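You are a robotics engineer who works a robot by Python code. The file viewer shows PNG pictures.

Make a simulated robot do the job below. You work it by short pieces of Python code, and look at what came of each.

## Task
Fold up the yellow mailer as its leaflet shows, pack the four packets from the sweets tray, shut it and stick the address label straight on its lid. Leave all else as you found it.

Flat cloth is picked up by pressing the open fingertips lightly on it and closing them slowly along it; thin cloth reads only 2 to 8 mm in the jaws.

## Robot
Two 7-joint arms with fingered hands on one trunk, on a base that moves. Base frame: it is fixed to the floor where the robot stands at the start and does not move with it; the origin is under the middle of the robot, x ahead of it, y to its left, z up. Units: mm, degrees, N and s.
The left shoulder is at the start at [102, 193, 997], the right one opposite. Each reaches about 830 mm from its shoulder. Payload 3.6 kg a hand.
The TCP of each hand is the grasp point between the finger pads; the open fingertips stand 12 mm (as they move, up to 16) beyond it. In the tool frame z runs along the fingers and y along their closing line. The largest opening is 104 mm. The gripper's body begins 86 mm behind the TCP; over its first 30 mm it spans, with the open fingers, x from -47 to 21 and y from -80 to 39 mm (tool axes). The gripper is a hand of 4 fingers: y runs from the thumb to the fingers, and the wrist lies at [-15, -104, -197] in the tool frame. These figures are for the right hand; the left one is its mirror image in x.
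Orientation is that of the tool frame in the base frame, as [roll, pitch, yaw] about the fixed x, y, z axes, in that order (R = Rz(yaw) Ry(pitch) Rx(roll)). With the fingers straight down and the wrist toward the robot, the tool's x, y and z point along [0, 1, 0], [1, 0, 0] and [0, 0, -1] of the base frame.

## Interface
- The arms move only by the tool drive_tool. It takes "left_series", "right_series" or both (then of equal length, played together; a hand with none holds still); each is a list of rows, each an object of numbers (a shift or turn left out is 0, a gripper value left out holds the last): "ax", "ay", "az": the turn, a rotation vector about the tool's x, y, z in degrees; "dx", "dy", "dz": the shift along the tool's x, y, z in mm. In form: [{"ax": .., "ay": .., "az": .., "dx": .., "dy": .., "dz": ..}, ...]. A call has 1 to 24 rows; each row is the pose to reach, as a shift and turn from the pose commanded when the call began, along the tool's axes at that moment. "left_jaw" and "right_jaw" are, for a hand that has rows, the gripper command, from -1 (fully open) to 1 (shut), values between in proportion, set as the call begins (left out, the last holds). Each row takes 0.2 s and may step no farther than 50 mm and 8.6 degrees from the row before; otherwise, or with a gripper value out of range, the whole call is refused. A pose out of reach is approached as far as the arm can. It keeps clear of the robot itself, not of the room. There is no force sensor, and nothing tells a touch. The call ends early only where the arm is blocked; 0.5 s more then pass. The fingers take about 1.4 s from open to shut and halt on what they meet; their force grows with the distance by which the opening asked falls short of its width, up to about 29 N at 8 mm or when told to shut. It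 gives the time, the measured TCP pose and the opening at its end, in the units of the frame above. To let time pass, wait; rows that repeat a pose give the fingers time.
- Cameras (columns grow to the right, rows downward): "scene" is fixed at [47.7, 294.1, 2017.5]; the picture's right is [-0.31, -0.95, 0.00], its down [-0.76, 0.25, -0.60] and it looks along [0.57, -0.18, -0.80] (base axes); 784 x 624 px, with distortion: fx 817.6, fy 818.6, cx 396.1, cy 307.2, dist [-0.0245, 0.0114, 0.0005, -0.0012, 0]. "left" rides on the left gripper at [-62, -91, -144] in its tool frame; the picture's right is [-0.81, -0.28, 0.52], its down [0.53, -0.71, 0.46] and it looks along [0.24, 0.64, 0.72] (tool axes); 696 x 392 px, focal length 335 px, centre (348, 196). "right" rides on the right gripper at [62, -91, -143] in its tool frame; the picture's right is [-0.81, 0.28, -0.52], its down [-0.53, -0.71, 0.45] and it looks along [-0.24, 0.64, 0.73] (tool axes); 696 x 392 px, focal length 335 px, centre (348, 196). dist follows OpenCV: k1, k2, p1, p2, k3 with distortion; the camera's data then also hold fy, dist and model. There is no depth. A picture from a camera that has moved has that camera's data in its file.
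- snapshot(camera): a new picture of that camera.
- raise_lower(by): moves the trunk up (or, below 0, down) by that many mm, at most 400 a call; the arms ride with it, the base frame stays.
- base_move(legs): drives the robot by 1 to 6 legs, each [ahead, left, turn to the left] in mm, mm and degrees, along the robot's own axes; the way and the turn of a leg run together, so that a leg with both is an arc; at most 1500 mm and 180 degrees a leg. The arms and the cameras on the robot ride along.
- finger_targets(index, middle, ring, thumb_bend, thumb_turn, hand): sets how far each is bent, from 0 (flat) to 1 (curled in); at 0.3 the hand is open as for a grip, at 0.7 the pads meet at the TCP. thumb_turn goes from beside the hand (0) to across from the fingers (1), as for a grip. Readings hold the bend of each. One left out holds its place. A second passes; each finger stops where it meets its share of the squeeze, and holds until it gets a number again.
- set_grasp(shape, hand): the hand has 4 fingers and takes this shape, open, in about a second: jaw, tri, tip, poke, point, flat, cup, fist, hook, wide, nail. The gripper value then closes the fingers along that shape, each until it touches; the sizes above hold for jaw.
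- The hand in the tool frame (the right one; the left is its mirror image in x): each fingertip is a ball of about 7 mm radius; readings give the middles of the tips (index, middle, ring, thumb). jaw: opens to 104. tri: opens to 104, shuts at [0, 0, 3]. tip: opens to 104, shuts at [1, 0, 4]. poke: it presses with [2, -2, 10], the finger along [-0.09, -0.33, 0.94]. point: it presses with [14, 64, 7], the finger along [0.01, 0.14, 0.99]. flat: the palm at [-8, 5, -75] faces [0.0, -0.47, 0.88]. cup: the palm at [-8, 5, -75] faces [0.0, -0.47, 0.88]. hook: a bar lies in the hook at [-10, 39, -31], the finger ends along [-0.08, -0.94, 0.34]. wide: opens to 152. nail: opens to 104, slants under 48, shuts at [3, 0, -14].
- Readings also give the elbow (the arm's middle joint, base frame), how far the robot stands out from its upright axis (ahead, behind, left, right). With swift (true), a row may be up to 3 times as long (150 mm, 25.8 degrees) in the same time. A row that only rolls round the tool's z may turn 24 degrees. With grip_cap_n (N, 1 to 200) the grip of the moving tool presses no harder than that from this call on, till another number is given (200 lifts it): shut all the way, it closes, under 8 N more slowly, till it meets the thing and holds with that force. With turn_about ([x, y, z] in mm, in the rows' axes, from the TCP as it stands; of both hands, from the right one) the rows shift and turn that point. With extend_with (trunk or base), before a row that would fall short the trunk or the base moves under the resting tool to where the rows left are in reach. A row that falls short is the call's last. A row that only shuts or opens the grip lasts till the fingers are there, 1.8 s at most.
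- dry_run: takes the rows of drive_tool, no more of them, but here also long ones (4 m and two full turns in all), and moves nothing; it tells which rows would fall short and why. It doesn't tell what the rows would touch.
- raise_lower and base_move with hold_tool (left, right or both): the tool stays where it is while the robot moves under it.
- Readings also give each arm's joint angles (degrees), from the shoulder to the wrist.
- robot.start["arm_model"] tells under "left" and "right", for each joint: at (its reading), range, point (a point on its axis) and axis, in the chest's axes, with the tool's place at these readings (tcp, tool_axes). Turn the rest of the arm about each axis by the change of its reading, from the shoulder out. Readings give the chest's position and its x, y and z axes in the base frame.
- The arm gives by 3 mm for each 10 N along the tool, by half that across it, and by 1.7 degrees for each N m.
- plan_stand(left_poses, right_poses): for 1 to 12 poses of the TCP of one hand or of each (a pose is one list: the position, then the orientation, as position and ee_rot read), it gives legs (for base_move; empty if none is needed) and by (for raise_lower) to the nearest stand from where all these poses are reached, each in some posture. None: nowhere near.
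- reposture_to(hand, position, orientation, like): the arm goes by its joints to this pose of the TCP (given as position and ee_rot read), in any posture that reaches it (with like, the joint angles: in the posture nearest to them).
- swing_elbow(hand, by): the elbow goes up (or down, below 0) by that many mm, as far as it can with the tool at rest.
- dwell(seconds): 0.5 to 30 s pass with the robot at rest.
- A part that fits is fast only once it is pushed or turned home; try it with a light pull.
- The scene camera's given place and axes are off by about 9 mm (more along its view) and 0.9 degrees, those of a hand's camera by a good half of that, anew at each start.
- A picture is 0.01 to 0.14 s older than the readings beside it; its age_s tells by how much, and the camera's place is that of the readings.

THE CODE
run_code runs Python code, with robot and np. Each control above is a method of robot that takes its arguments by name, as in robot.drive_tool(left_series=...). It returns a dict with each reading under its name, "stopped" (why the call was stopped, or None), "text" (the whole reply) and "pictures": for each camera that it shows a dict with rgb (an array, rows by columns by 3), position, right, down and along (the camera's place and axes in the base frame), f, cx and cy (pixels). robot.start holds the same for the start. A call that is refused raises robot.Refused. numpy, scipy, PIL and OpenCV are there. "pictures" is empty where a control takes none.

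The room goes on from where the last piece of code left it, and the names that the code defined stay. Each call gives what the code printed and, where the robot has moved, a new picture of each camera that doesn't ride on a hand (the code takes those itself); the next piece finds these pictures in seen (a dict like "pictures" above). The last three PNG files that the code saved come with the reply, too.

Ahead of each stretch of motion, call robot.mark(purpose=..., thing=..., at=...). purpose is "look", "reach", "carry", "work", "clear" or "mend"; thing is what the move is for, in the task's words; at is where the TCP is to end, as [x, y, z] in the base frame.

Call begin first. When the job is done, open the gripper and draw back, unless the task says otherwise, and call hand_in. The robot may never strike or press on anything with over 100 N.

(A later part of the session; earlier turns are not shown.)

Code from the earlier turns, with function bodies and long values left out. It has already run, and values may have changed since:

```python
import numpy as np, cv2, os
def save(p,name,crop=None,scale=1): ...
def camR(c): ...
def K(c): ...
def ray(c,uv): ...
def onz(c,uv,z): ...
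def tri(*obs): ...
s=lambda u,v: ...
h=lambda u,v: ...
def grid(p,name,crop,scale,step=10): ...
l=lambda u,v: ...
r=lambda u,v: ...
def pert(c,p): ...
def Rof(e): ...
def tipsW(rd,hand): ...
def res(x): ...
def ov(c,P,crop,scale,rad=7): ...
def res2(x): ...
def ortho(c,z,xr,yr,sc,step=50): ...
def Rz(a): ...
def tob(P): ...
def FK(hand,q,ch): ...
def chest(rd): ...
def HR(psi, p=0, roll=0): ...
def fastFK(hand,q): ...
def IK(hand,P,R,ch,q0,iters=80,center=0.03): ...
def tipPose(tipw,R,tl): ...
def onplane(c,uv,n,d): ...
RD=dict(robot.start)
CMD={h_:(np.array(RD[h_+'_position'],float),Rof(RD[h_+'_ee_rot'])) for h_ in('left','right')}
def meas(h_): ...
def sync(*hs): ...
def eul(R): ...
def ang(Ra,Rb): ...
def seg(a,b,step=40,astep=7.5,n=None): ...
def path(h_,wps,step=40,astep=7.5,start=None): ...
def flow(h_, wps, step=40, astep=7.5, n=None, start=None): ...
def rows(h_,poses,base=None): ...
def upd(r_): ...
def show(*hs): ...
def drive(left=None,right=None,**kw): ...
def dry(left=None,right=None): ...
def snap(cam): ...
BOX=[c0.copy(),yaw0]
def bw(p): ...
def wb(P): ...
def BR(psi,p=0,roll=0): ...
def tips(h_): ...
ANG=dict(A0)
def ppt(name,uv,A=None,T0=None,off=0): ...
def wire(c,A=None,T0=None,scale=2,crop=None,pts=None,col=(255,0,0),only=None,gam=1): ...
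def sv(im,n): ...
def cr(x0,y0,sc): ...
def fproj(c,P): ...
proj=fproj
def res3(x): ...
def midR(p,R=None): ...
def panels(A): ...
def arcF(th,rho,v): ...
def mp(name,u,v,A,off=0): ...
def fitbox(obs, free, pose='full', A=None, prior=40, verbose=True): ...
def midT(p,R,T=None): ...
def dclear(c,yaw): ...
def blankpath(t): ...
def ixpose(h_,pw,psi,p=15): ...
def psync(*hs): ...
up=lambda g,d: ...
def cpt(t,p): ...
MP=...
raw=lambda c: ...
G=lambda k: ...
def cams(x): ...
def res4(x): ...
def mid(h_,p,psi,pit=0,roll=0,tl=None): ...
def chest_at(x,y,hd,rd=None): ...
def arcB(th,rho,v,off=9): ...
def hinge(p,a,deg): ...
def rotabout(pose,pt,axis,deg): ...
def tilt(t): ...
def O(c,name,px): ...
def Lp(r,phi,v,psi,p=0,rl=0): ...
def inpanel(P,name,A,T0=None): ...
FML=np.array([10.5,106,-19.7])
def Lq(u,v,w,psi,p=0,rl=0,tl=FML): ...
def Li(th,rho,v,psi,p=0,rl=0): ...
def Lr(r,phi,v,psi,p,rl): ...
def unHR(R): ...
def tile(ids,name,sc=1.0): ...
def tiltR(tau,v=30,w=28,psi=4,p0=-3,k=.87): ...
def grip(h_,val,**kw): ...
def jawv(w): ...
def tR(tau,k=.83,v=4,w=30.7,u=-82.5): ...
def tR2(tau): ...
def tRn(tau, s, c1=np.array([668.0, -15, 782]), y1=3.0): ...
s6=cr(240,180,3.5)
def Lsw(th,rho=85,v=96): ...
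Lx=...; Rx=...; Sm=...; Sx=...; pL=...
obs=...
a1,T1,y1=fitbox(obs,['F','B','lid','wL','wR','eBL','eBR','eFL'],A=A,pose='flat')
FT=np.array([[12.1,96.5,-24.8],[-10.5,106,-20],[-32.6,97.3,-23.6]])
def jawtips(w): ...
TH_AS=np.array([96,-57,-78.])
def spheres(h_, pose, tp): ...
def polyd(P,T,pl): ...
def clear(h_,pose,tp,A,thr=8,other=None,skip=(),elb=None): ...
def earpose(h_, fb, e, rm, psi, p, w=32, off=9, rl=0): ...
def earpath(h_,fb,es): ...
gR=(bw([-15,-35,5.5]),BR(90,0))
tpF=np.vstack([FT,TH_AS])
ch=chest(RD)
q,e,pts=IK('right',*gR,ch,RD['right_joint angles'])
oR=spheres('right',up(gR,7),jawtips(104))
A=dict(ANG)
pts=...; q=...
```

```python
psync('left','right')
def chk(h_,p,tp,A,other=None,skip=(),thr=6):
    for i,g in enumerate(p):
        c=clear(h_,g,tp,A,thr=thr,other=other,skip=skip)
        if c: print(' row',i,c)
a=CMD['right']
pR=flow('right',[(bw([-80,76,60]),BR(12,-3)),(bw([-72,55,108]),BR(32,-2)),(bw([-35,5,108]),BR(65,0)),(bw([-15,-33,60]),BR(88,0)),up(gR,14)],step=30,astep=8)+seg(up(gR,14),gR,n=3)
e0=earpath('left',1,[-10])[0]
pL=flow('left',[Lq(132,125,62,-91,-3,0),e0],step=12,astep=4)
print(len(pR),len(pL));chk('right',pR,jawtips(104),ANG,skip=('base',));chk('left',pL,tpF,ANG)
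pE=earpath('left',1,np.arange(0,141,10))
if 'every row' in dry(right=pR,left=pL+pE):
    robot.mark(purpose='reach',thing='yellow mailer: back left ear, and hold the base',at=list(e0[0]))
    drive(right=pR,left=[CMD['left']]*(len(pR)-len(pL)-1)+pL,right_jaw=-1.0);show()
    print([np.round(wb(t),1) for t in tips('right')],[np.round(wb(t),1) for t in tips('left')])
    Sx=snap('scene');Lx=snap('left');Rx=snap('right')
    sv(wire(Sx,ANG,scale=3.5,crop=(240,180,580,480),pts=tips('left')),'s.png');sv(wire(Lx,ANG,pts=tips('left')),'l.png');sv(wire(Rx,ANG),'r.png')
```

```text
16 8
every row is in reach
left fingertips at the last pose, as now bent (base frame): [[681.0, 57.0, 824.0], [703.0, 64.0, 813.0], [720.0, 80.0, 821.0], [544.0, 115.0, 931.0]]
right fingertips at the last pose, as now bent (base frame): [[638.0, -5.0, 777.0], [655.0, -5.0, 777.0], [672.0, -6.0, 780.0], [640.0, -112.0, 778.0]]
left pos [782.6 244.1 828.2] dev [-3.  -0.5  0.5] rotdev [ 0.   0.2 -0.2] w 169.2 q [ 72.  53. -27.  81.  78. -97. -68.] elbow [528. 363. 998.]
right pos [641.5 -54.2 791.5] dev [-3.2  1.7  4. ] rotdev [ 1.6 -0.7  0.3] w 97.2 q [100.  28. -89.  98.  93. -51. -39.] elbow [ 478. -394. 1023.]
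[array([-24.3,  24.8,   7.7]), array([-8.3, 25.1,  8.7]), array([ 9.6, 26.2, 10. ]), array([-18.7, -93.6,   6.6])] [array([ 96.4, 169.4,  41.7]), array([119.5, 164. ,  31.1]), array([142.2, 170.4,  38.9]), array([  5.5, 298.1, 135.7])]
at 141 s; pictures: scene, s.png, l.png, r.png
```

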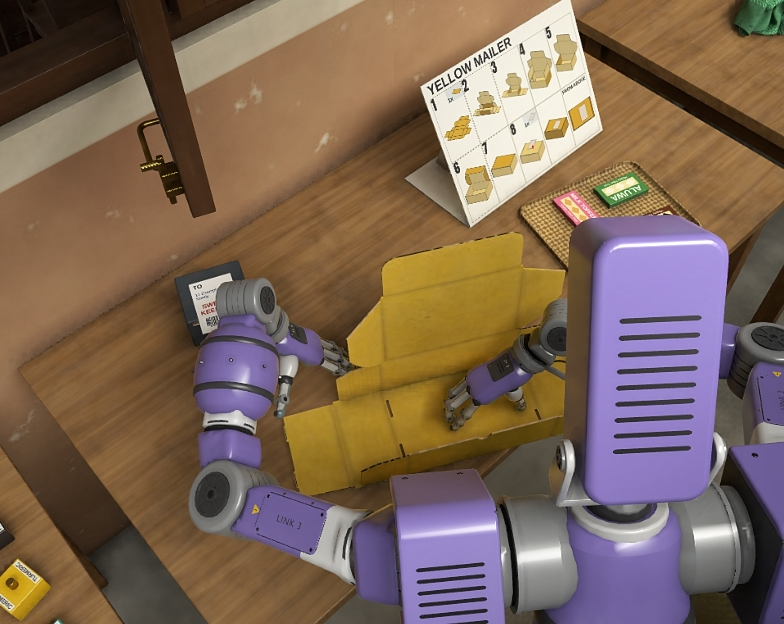

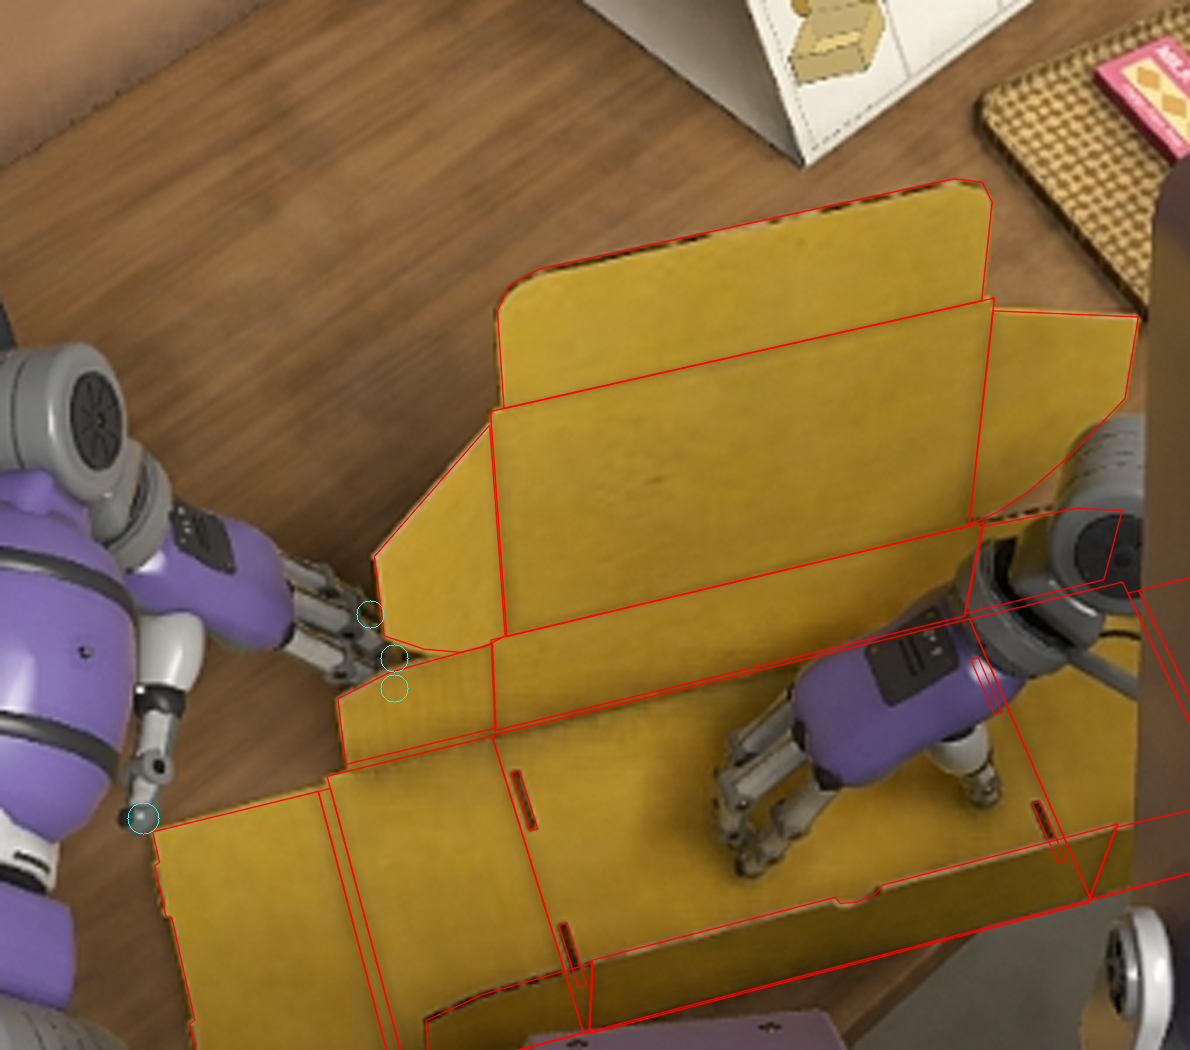

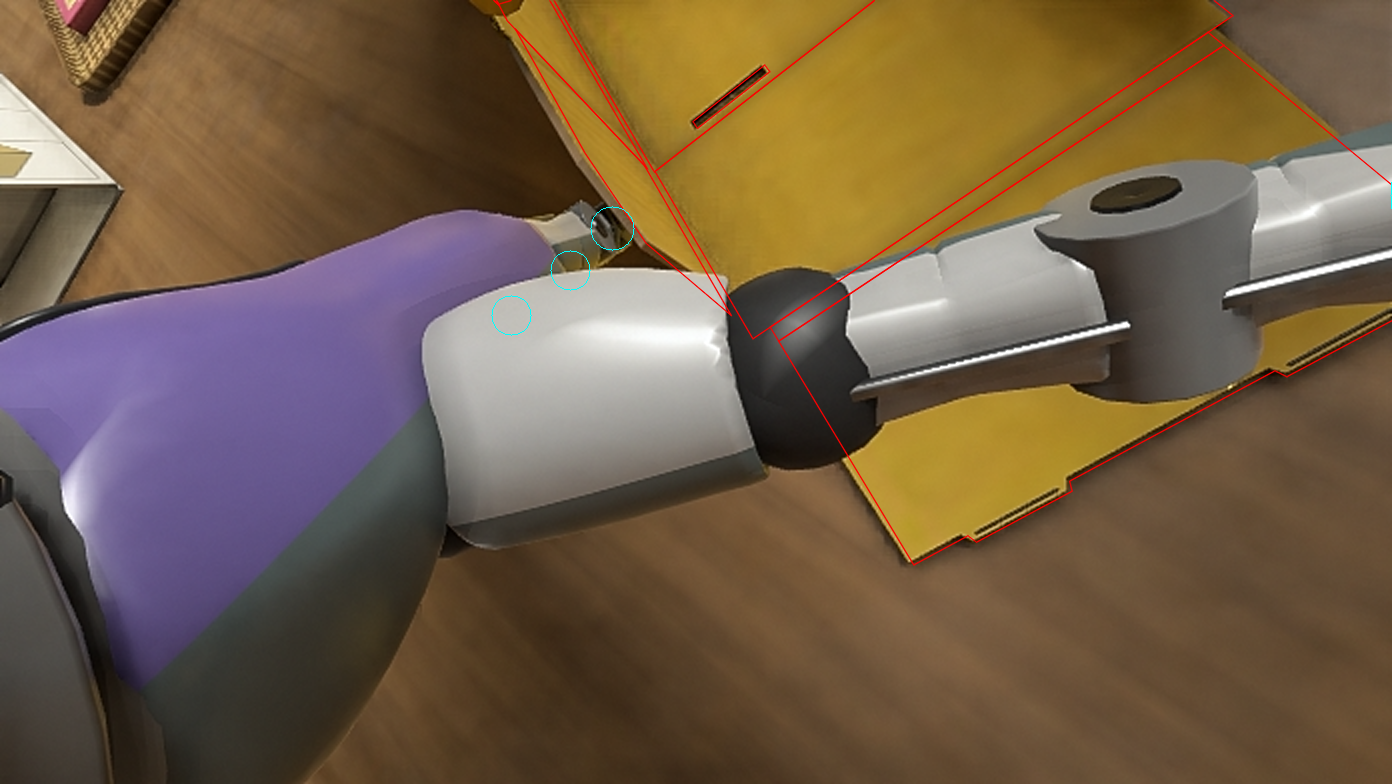

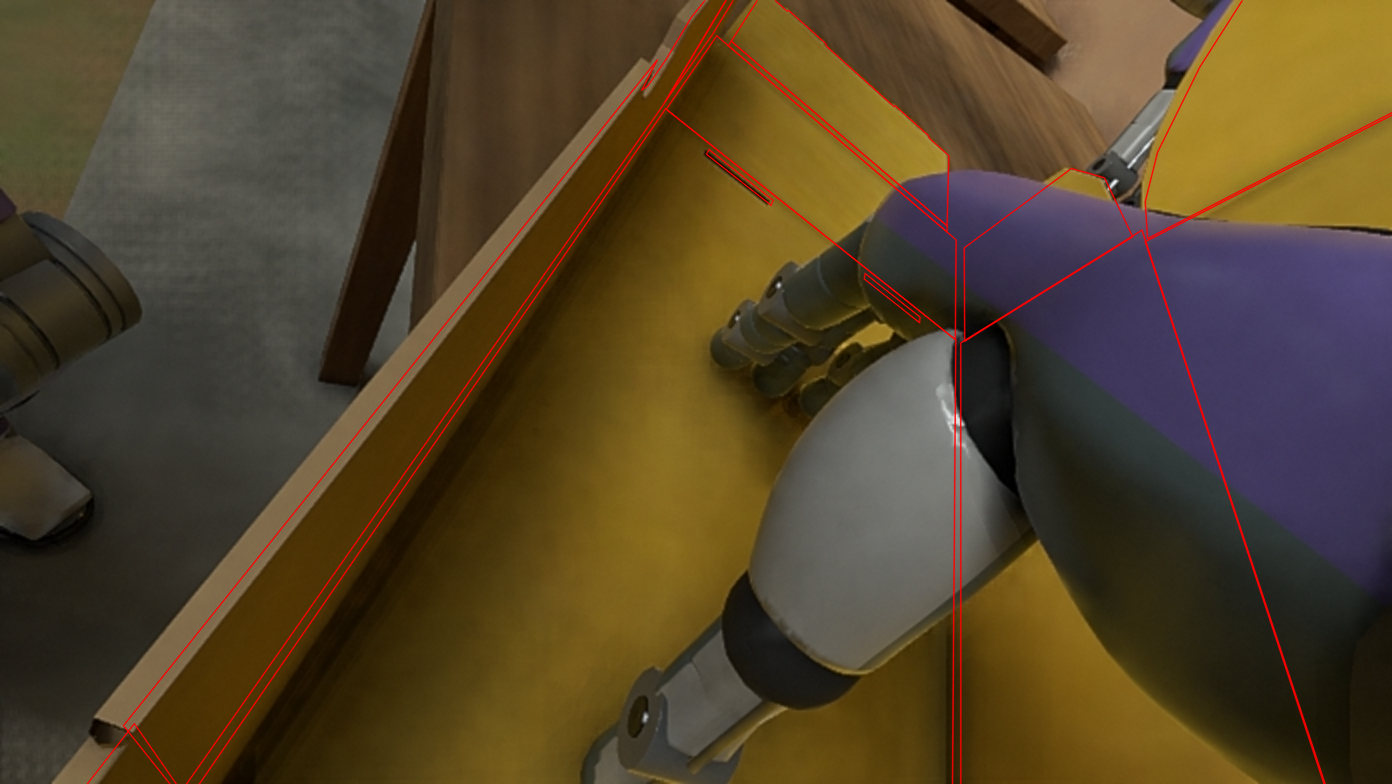

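```python
psync('left')
robot.mark(purpose='work',thing='yellow mailer: fold the back left ear in',at=list(pE[-1][0]))
drive(left=pE,right=[up(CMD['right'],-2.5)]);show();Sm=snap('scene');Lm=snap('left');Rm_=snap('right')
A=dict(ANG);A.update(eBL=135)
sv(wire(Sm,A,scale=3.5,crop=(240,230,580,530),pts=tips('left')),'m.png');print([np.round(wb(t),1) for t in tips('left')])
f0=earpath('left',-1,[-11])[0]
back=earpath('left',1,[120,100,80])
pB=flow('left',back+[Lq(0,185,40,-84,-24,0),Lq(-70,222,42,-89,-22,0),Lq(-116,205,36,-90,-22,0),f0],step=22,astep=6)
A.update(eBL=90);chk('left',pB,tpF,A)
if 'every row' in dry(left=pB):
    robot.mark(purpose='reach',thing='yellow mailer: front left ear',at=list(f0[0]))
    drive(left=pB);show('left')
    Sx=snap('scene');Lx=snap('left');Rx=snap('right')
    sv(wire(Sx,A,scale=3.5,crop=(240,230,580,530),pts=tips('left')),'s.png');sv(wire(Rx,A,pts=tips('left')),'r.png')
```

```text
left pos [645.7 154.1 836.3] dev [ 1.7  4.3 -2.5] rotdev [ 0.3 -0.1 -0.6] w 167.9 q [ 56.  60. -26. 125.  69. -94.  -3.] elbow [479. 395. 990.]
right pos [643.3 -54.9 791.9] dev [-1.4  1.   6.9] rotdev [ 1.8 -0.7  0.6] w 97.1 q [100.  28. -89.  98.  93. -51. -39.] elbow [ 478. -394. 1023.]
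[array([17.2, 85.7, 38.1]), array([37.4, 85.5, 30.2]), array([ 56.7, 107.7,  36.4]), array([-121.5,  135. ,  145.4])]
 row 0 ['eBL:middle -8']
 row 1 ['eBL:middle -7']
 row 2 ['eBL:middletip -6']
 row 12 ['eFL:ringtip 5']
 row 13 ['eFL:ring 5']
every row is in reach
left fingertips at the last pose, as now bent (base frame): [[526.0, 158.0, 823.0], [551.0, 150.0, 813.0], [570.0, 154.0, 822.0], [440.0, 281.0, 927.0]]
left pos [543.1 256.6 832.4] dev [ 2.9  2.8 -2.8] rotdev [ 0.4 -0.1 -0.3] w 167.9 q [ 35. 114. -38. 138.  97. -40. -48.] elbow [ 410.  440. 1239.]
at 150 s; pictures: scene, m.png, s.png, r.png
```

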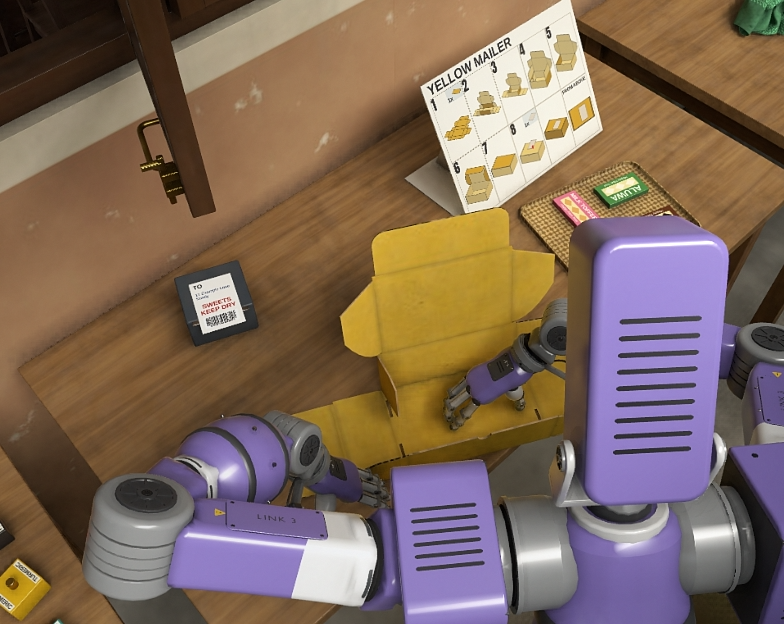

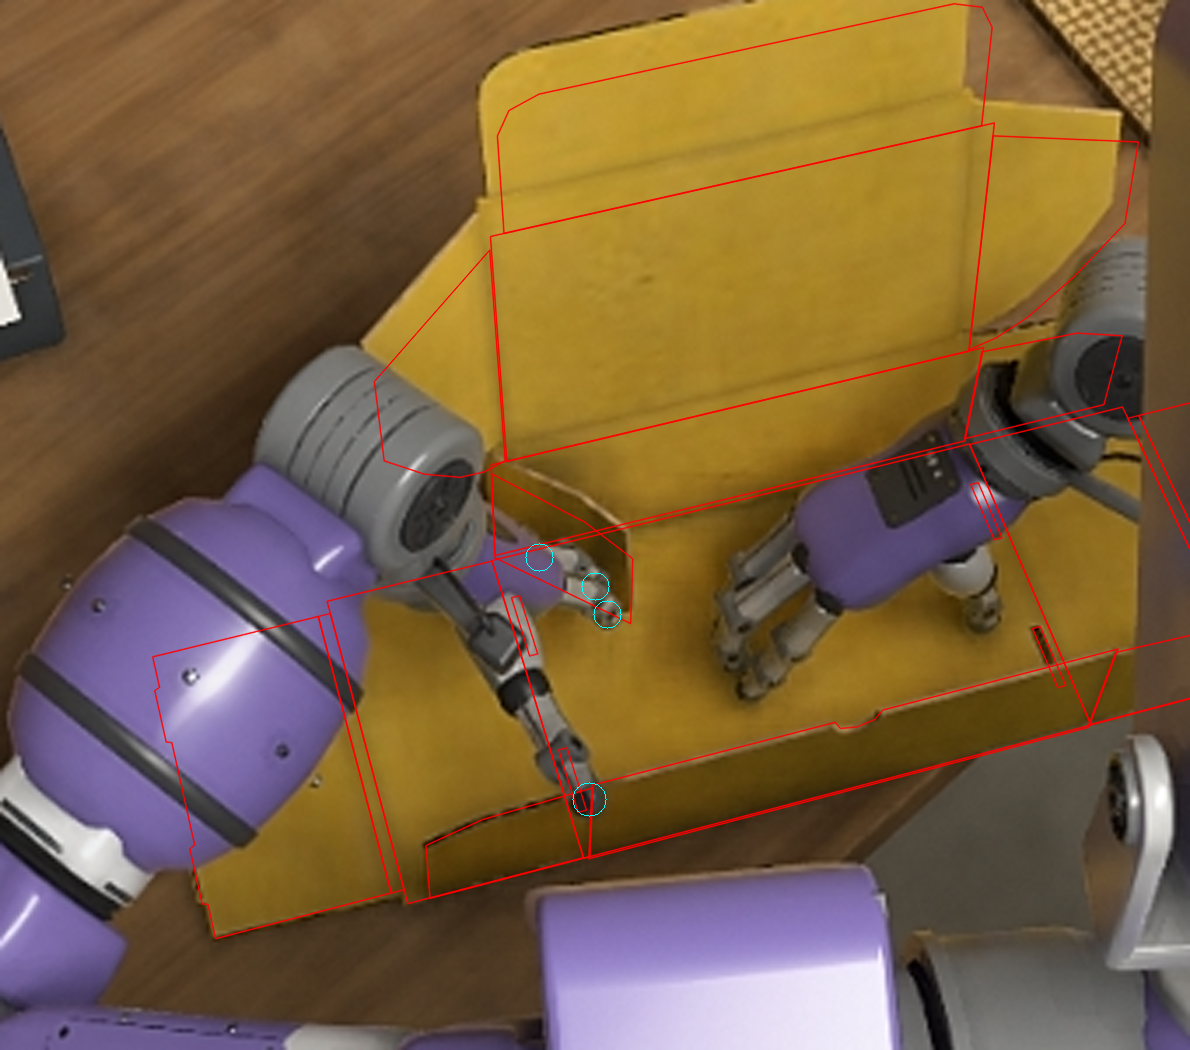

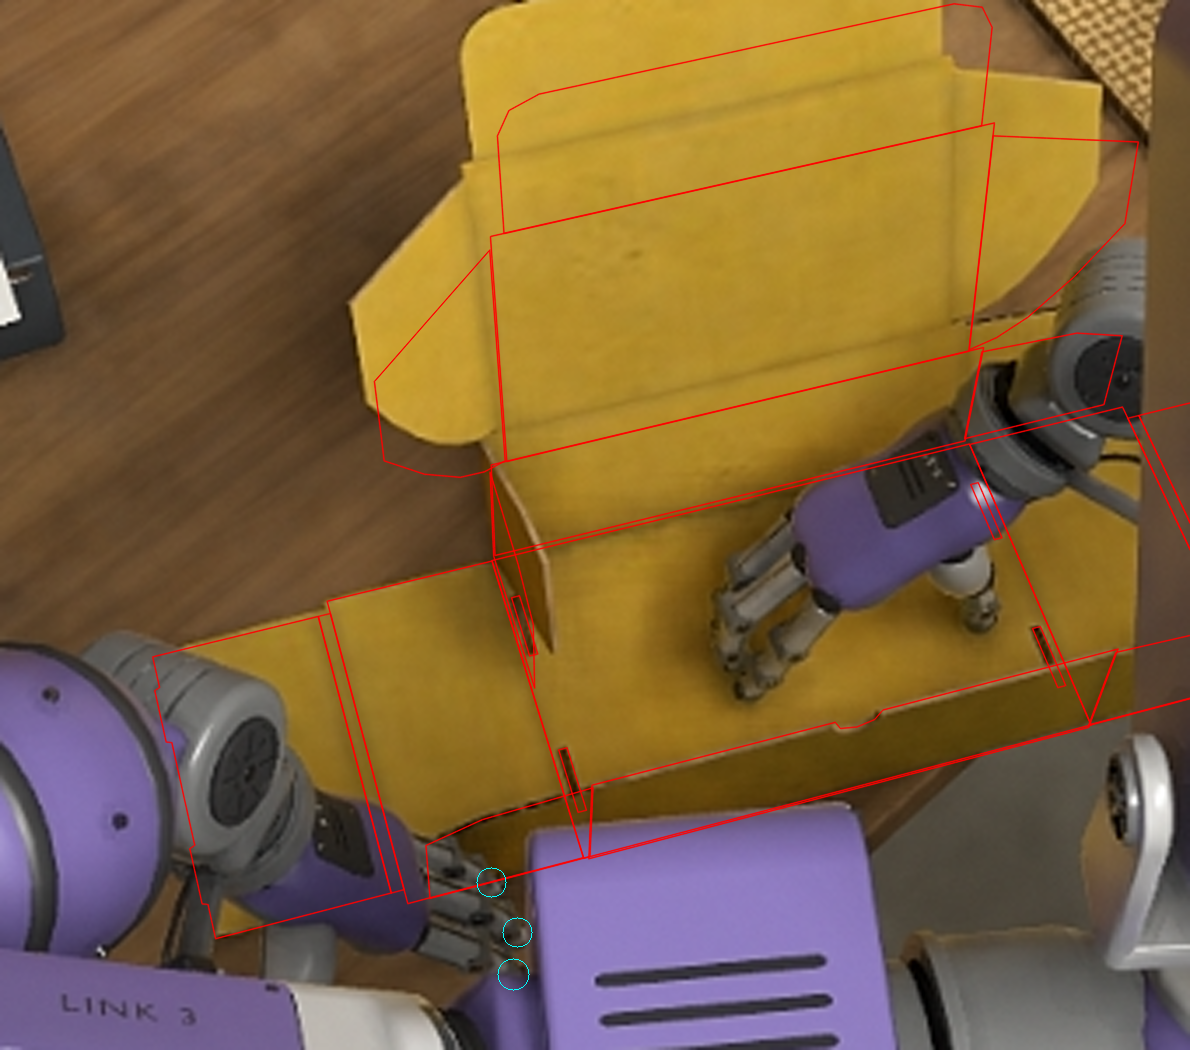

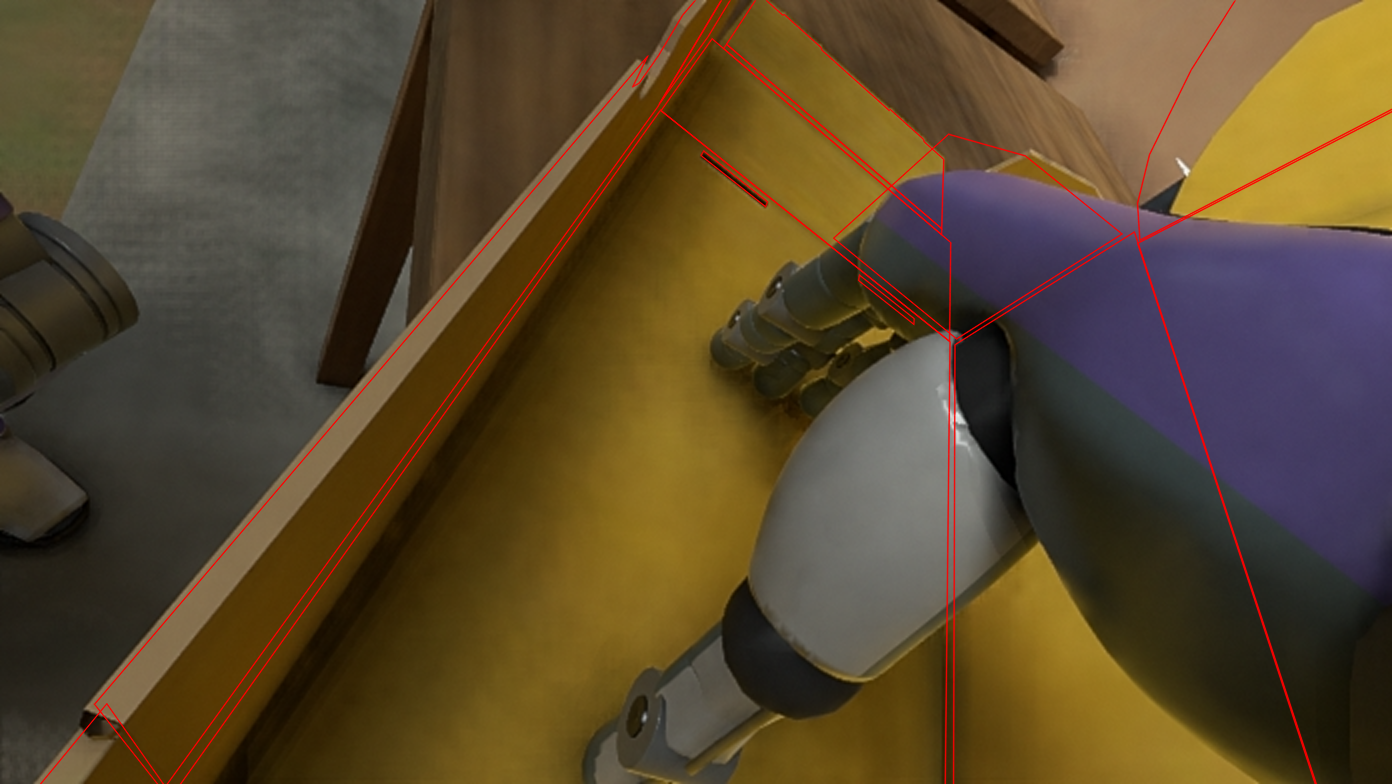

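```python
s7=cr(240,230,3.5)
obs=[O(Sx,n,s7(*p)) for n,p in dict(lidLtop=(461,165),lidRtop=(951,57),wingL1=(350,303),wingL2=(367,402),wingR1=(1101,86),wingR2=(1100,186),lidR=(952,325),slotLB=(525,626),slotRF=(1047,655),sideLB=(328,601)).items()]
obs+=[(Sx,'eBL',(83.5,196.5),s7(553,651)),(Sx,'eBL',(155.5,171),s7(544,553)),(Rx,'eBL',(155.5,171),h(1031,151))]
A=dict(ANG);A.update(B=76,eBL=100)
a1,T1,y1=fitbox(obs,['B','lid','wL','eBL'],A=A,pose='none')
obs=[O(Sm,n,s7(*p)) for n,p in dict(lidLtop=(477,200),lidRtop=(972,90),wingL1=(362,342),wingR1=(1120,112),wingR2=(1114,202),lidR=(965,336)).items()]+[(Sm,'eBL',(143.5,196.5),s7(626,529)),(Sm,'eBL',(155.5,171),s7(585,490))]
A.update(eBL=140,B=82);a2,_,_=fitbox(obs,['B','lid','eBL'],A=A,pose='none')
sv(wire(Sx,a1,scale=6,crop=(330,280,450,440)),'s.png');sv(wire(Lx,a1,pts=tips('left')),'l.png')
```

```text
pos [661.4 -22.  782.7] roll,pitch [ 0. -0.] yaw -2.15 {'B': (87.8, 0.7), 'lid': (-23.2, 1.3), 'wL': (30.4, 1.5), 'eBL': (96.9, 1.4)}
res [0.8 1.3 0.7 0.8 1.  0.9 6.6 0.2 0.7 0.9 8.3 4.2 5.8]
pos [661.2 -21.4 782. ] roll,pitch [-0.  0.] yaw -2.73 {'B': (82.4, 1.3), 'lid': (-3.6, 1.9), 'eBL': (139.2, 2.0)}
res [0.6 0.4 0.1 0.3 0.8 1.2 1.9 1.6]
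at 150 s; pictures: s.png, l.png
```

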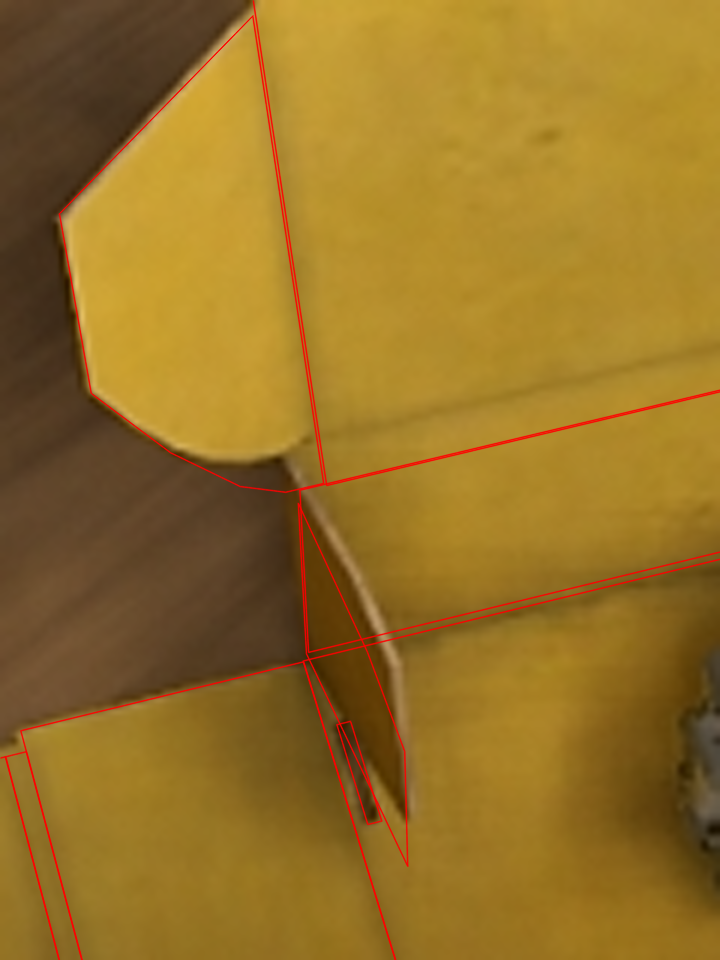

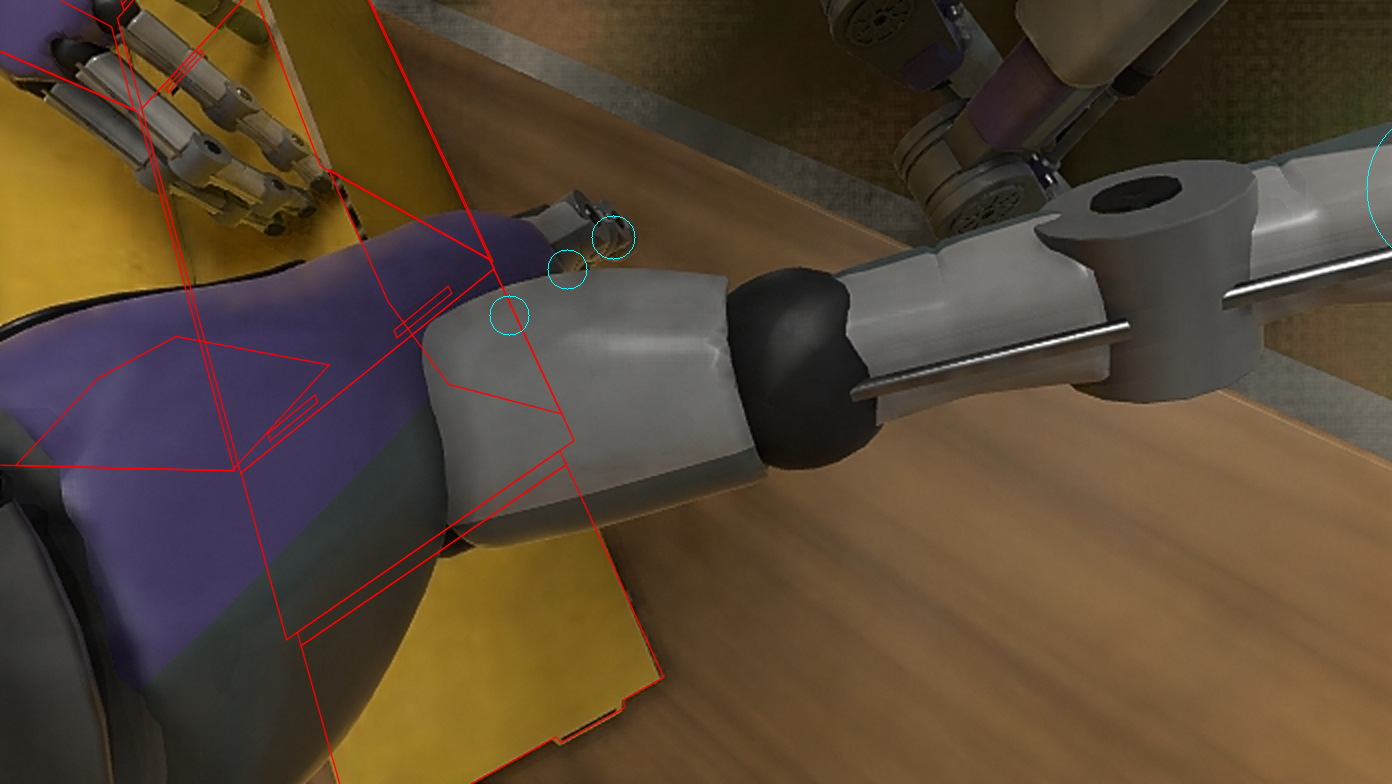

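```python
z6=cr(330,280,6)
obs=[O(Sx,n,s7(*p)) for n,p in dict(lidLtop=(461,165),lidRtop=(951,57),wingL1=(350,303),wingL2=(367,402),wingR1=(1101,86),wingR2=(1100,186),lidR=(952,325),slotLB=(525,626),slotRF=(1047,655),sideLB=(328,601)).items()]
obs+=[O(Sx,'lidL',z6(310,440))]
A=dict(ANG);A.update(B=70,lid=0,eBL=100)
a1,T1,y1=fitbox(obs,['B','lid','wL','wR'],A=A,pose='none')
for B in(70,74,78):
    A.update(B=B,lid=-22-(B-88)-0);print(B,[np.round((proj(Sx,bw(mp(*[MP[n][0],*MP[n][1]],A)))[0]-[240,230]+.5)*3.5-.5) for n in('lidL','lidR','lidLtop','lidRtop')])
sv(wire(Sx,a1,scale=5,crop=(320,200,570,440)),'s.png');sv(wire(Rx,a1),'r.png')
```

```text
pos [661.4 -21.3 782. ] roll,pitch [-0.  0.] yaw -2.48 {'B': (77.4, 1.3), 'lid': (-5.7, 2.0), 'wL': (31.8, 1.4), 'wR': (4.0, 2.0)}
res [0.6 0.3 0.4 0.6 0.7 0.8 0.8 0.5 0.4 0.9 0.5]
70 [array([491., 419.]), array([948., 311.]), array([451., 135.]), array([931.,  30.])]
74 [array([494., 426.]), array([952., 318.]), array([454., 142.]), array([936.,  36.])]
78 [array([497., 434.]), array([956., 325.]), array([457., 149.]), array([940.,  43.])]
at 150 s; pictures: s.png, r.png
```

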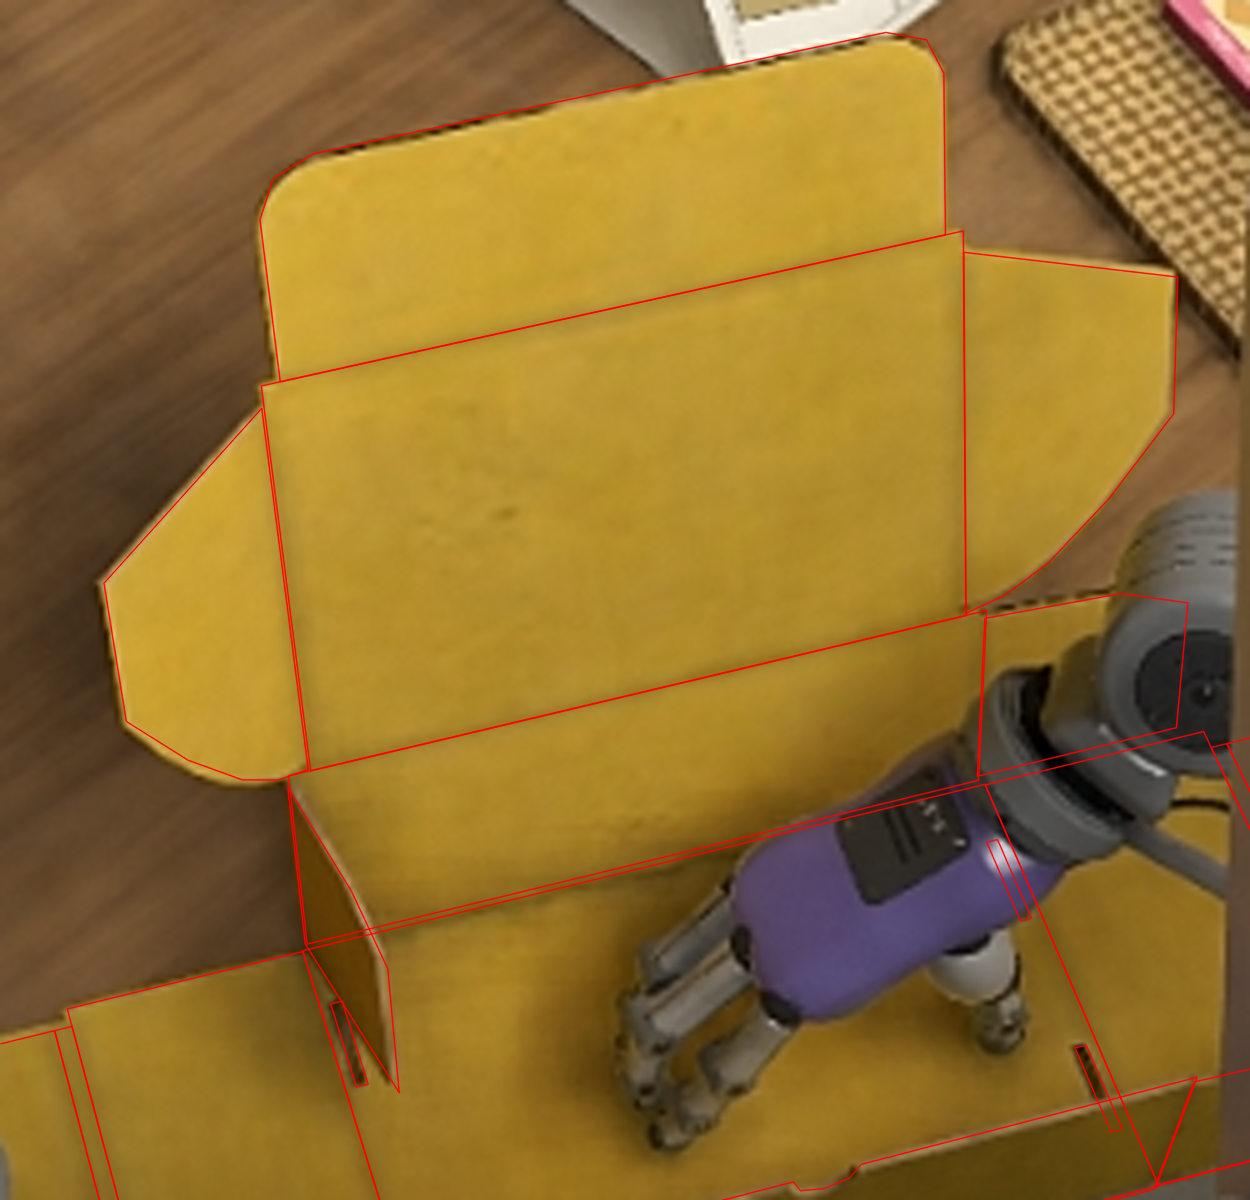

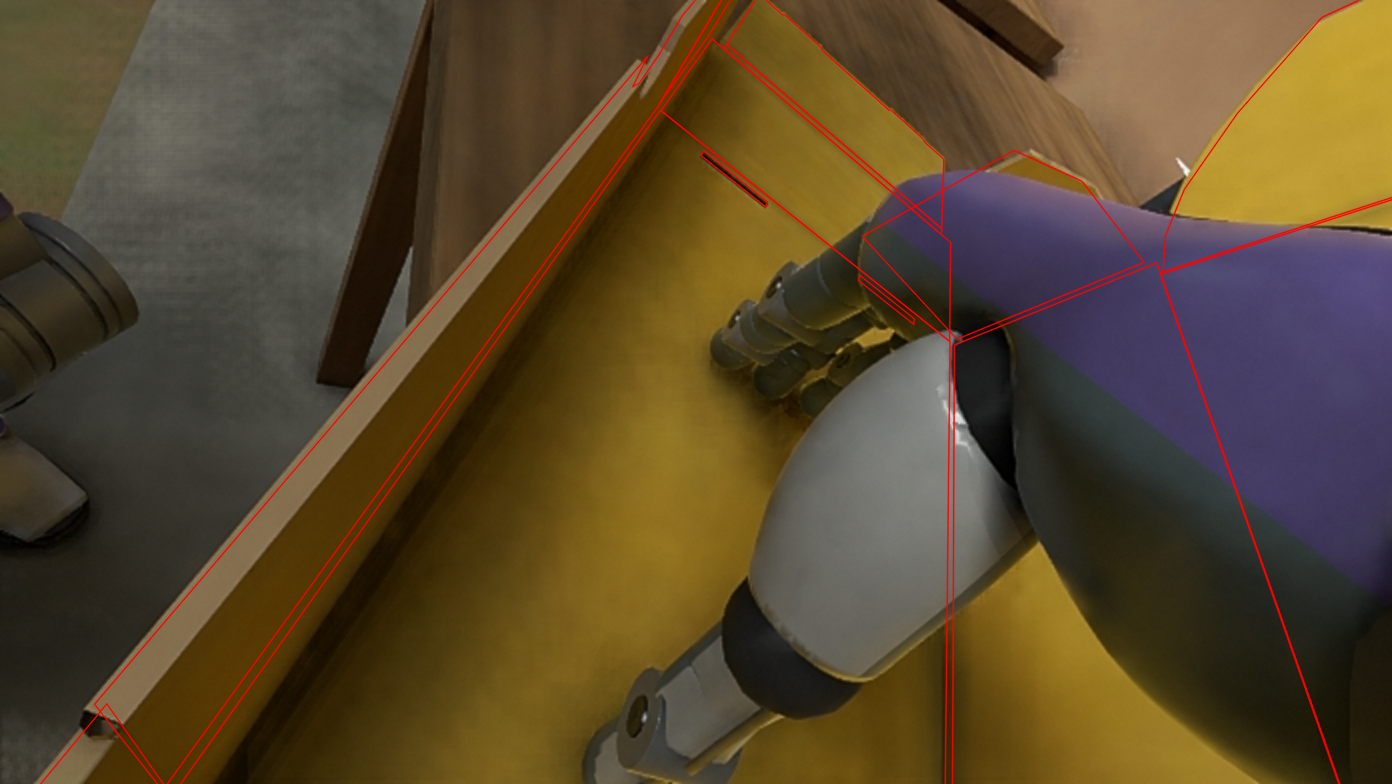

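```python
ANG.update(B=77.4,lid=-5.7,eBL=101)
psync('left')
def earseq(h_,fb,emax=134):
    es=[0,11,22,33,45,57,69,80,90,100,110,119,127,emax]
    rm=lambda e:np.interp(e,[0,45,80,emax],[48,40,36,54])
    ps=(lambda e:np.interp(e,[0,45,80,134],[-90,-88,-80,-58])) if fb>0 else (lambda e:np.interp(e,[0,45,80,134],[-90,-92,-100,-121]))
    pp=lambda e:np.interp(e,[0,90],[-21,-27])
    fw=[earpose(h_,fb,e,rm(e),ps(e),pp(e),w=28) for e in es]
    bk=[earpose(h_,fb,e,r,ps(e+8),pp(e),w=w) for e,r,w in[(emax-12,61,28),(emax-26,67,28),(emax-40,71,29),(emax-54,74,34)]]
    return es,fw,bk
es,fw,bk=earseq('left',-1)
A=dict(ANG);q=RD['left_joint angles']
for e_,g in zip(es+[122,108,94,88],fw+bk):
    A['eFL']=e_;q,er,pts=IK('left',*g,ch,q);print(e_,np.round(wb(g[0]+g[1]@FML)),np.round(q),round(er,1),clear('left',g,tpF,A,other=oR,elb=pts[3]))
if 'every row' in dry(left=fw+bk):
    robot.mark(purpose='work',thing='yellow mailer: fold the front left ear in',at=list(fw[-1][0]))
    drive(left=fw+bk);show()
    Sx=snap('scene');Lx=snap('left');Rx=snap('right');A['eFL']=90
    sv(wire(Sx,A,scale=3.5,crop=(240,230,580,530),pts=tips('left')),'s.png');sv(wire(Rx,A,pts=tips('left')),'r.png');sv(wire(Lx,A,pts=tips('left')),'l.png')
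```

```text
0 [-113.  171.   28.] [ 52. 107. -51. 136.  95. -48. -50.] 0.0 ['eFL:ring -5']
11 [-102.  174.   28.] [ 56. 104. -52. 134.  95. -52. -51.] 0.0 ['eFL:ringtip -3']
22 [-91. 174.  28.] [ 56. 102. -49. 132.  94. -56. -50.] 0.0 ['eFL:ringtip -2']
33 [-80. 172.  28.] [ 55.  99. -45. 130.  94. -59. -49.] 0.0 ['eFL:ringtip -2']
45 [-69. 166.  28.] [ 52.  95. -40. 129.  92. -64. -48.] 0.0 ['eFL:ringtip -2']
57 [-59. 159.  28.] [ 54.  89. -37. 127.  90. -71. -49.] 0.0 ['eFL:ringtip -2']
69 [-53. 150.  28.] [ 65.  84. -46. 125.  88. -76. -49.] 0.0 ['eFL:ringtip -2']
80 [-49. 140.  28.] [ 77.  82. -57. 124.  87. -78. -49.] 0.0 ['eFL:ringtip -2']
90 [-43. 132.  28.] [ 87.  79. -67. 122.  88. -79. -52.] 0.0 ['eFL:middletip -1']
100 [-39. 125.  28.] [ 93.  76. -71. 120.  88. -80. -55.] 0.0 ['eFL:middletip -1']
110 [-36. 116.  28.] [ 96.  73. -74. 119.  88. -81. -58.] 0.0 ['eFL:middletip -1']
119 [-35. 107.  28.] [ 98.  71. -76. 117.  89. -81. -60.] 0.0 ['eFL:middletip -1']
127 [-36.  99.  28.] [100.  69. -78. 116.  89. -82. -62.] 0.0 ['eFL:middletip -1']
134 [-37.  92.  28.] [101.  67. -79. 116.  89. -82. -63.] 0.0 ['eFL:middletip -1']
122 [-26.  98.  28.] [101.  67. -79. 114.  89. -82. -64.] 0.0 ['eFL:middletip -1', 'eBL:ring 4']
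108 [-16. 111.  28.] [ 99.  69. -77. 113.  89. -81. -62.] 0.0 ['eFL:middletip -1', 'eBL:ringtip -3']
94 [-11. 127.  29.] [ 97.  73. -75. 114.  89. -81. -59.] 0.0 ['eFL:middletip -1', 'eBL:ringtip 7']
88 [-11. 145.  34.] [ 93.  77. -71. 115.  90. -80. -57.] 0.0 []
every row is in reach
left fingertips at the last pose, as now bent (base frame): [[636.0, 134.0, 828.0], [655.0, 122.0, 818.0], [679.0, 121.0, 826.0], [578.0, 266.0, 941.0]]
left pos [674.8 224.8 843.6] dev [ 0.  -1.4 -1.5] rotdev [-0.1  0.1 -0.5] w 167.9 q [ 59.  67. -28. 114.  82. -94. -58.] elbow [ 475.  418. 1024.]
right pos [643.4 -55.3 791.4] dev [-1.3  0.6  6.4] rotdev [ 1.8 -0.8  0.6] w 95.4 q [100.  28. -89.  98.  93. -51. -39.] elbow [ 482. -395. 1027.]
at 156 s; pictures: scene, s.png, r.png, l.png
```

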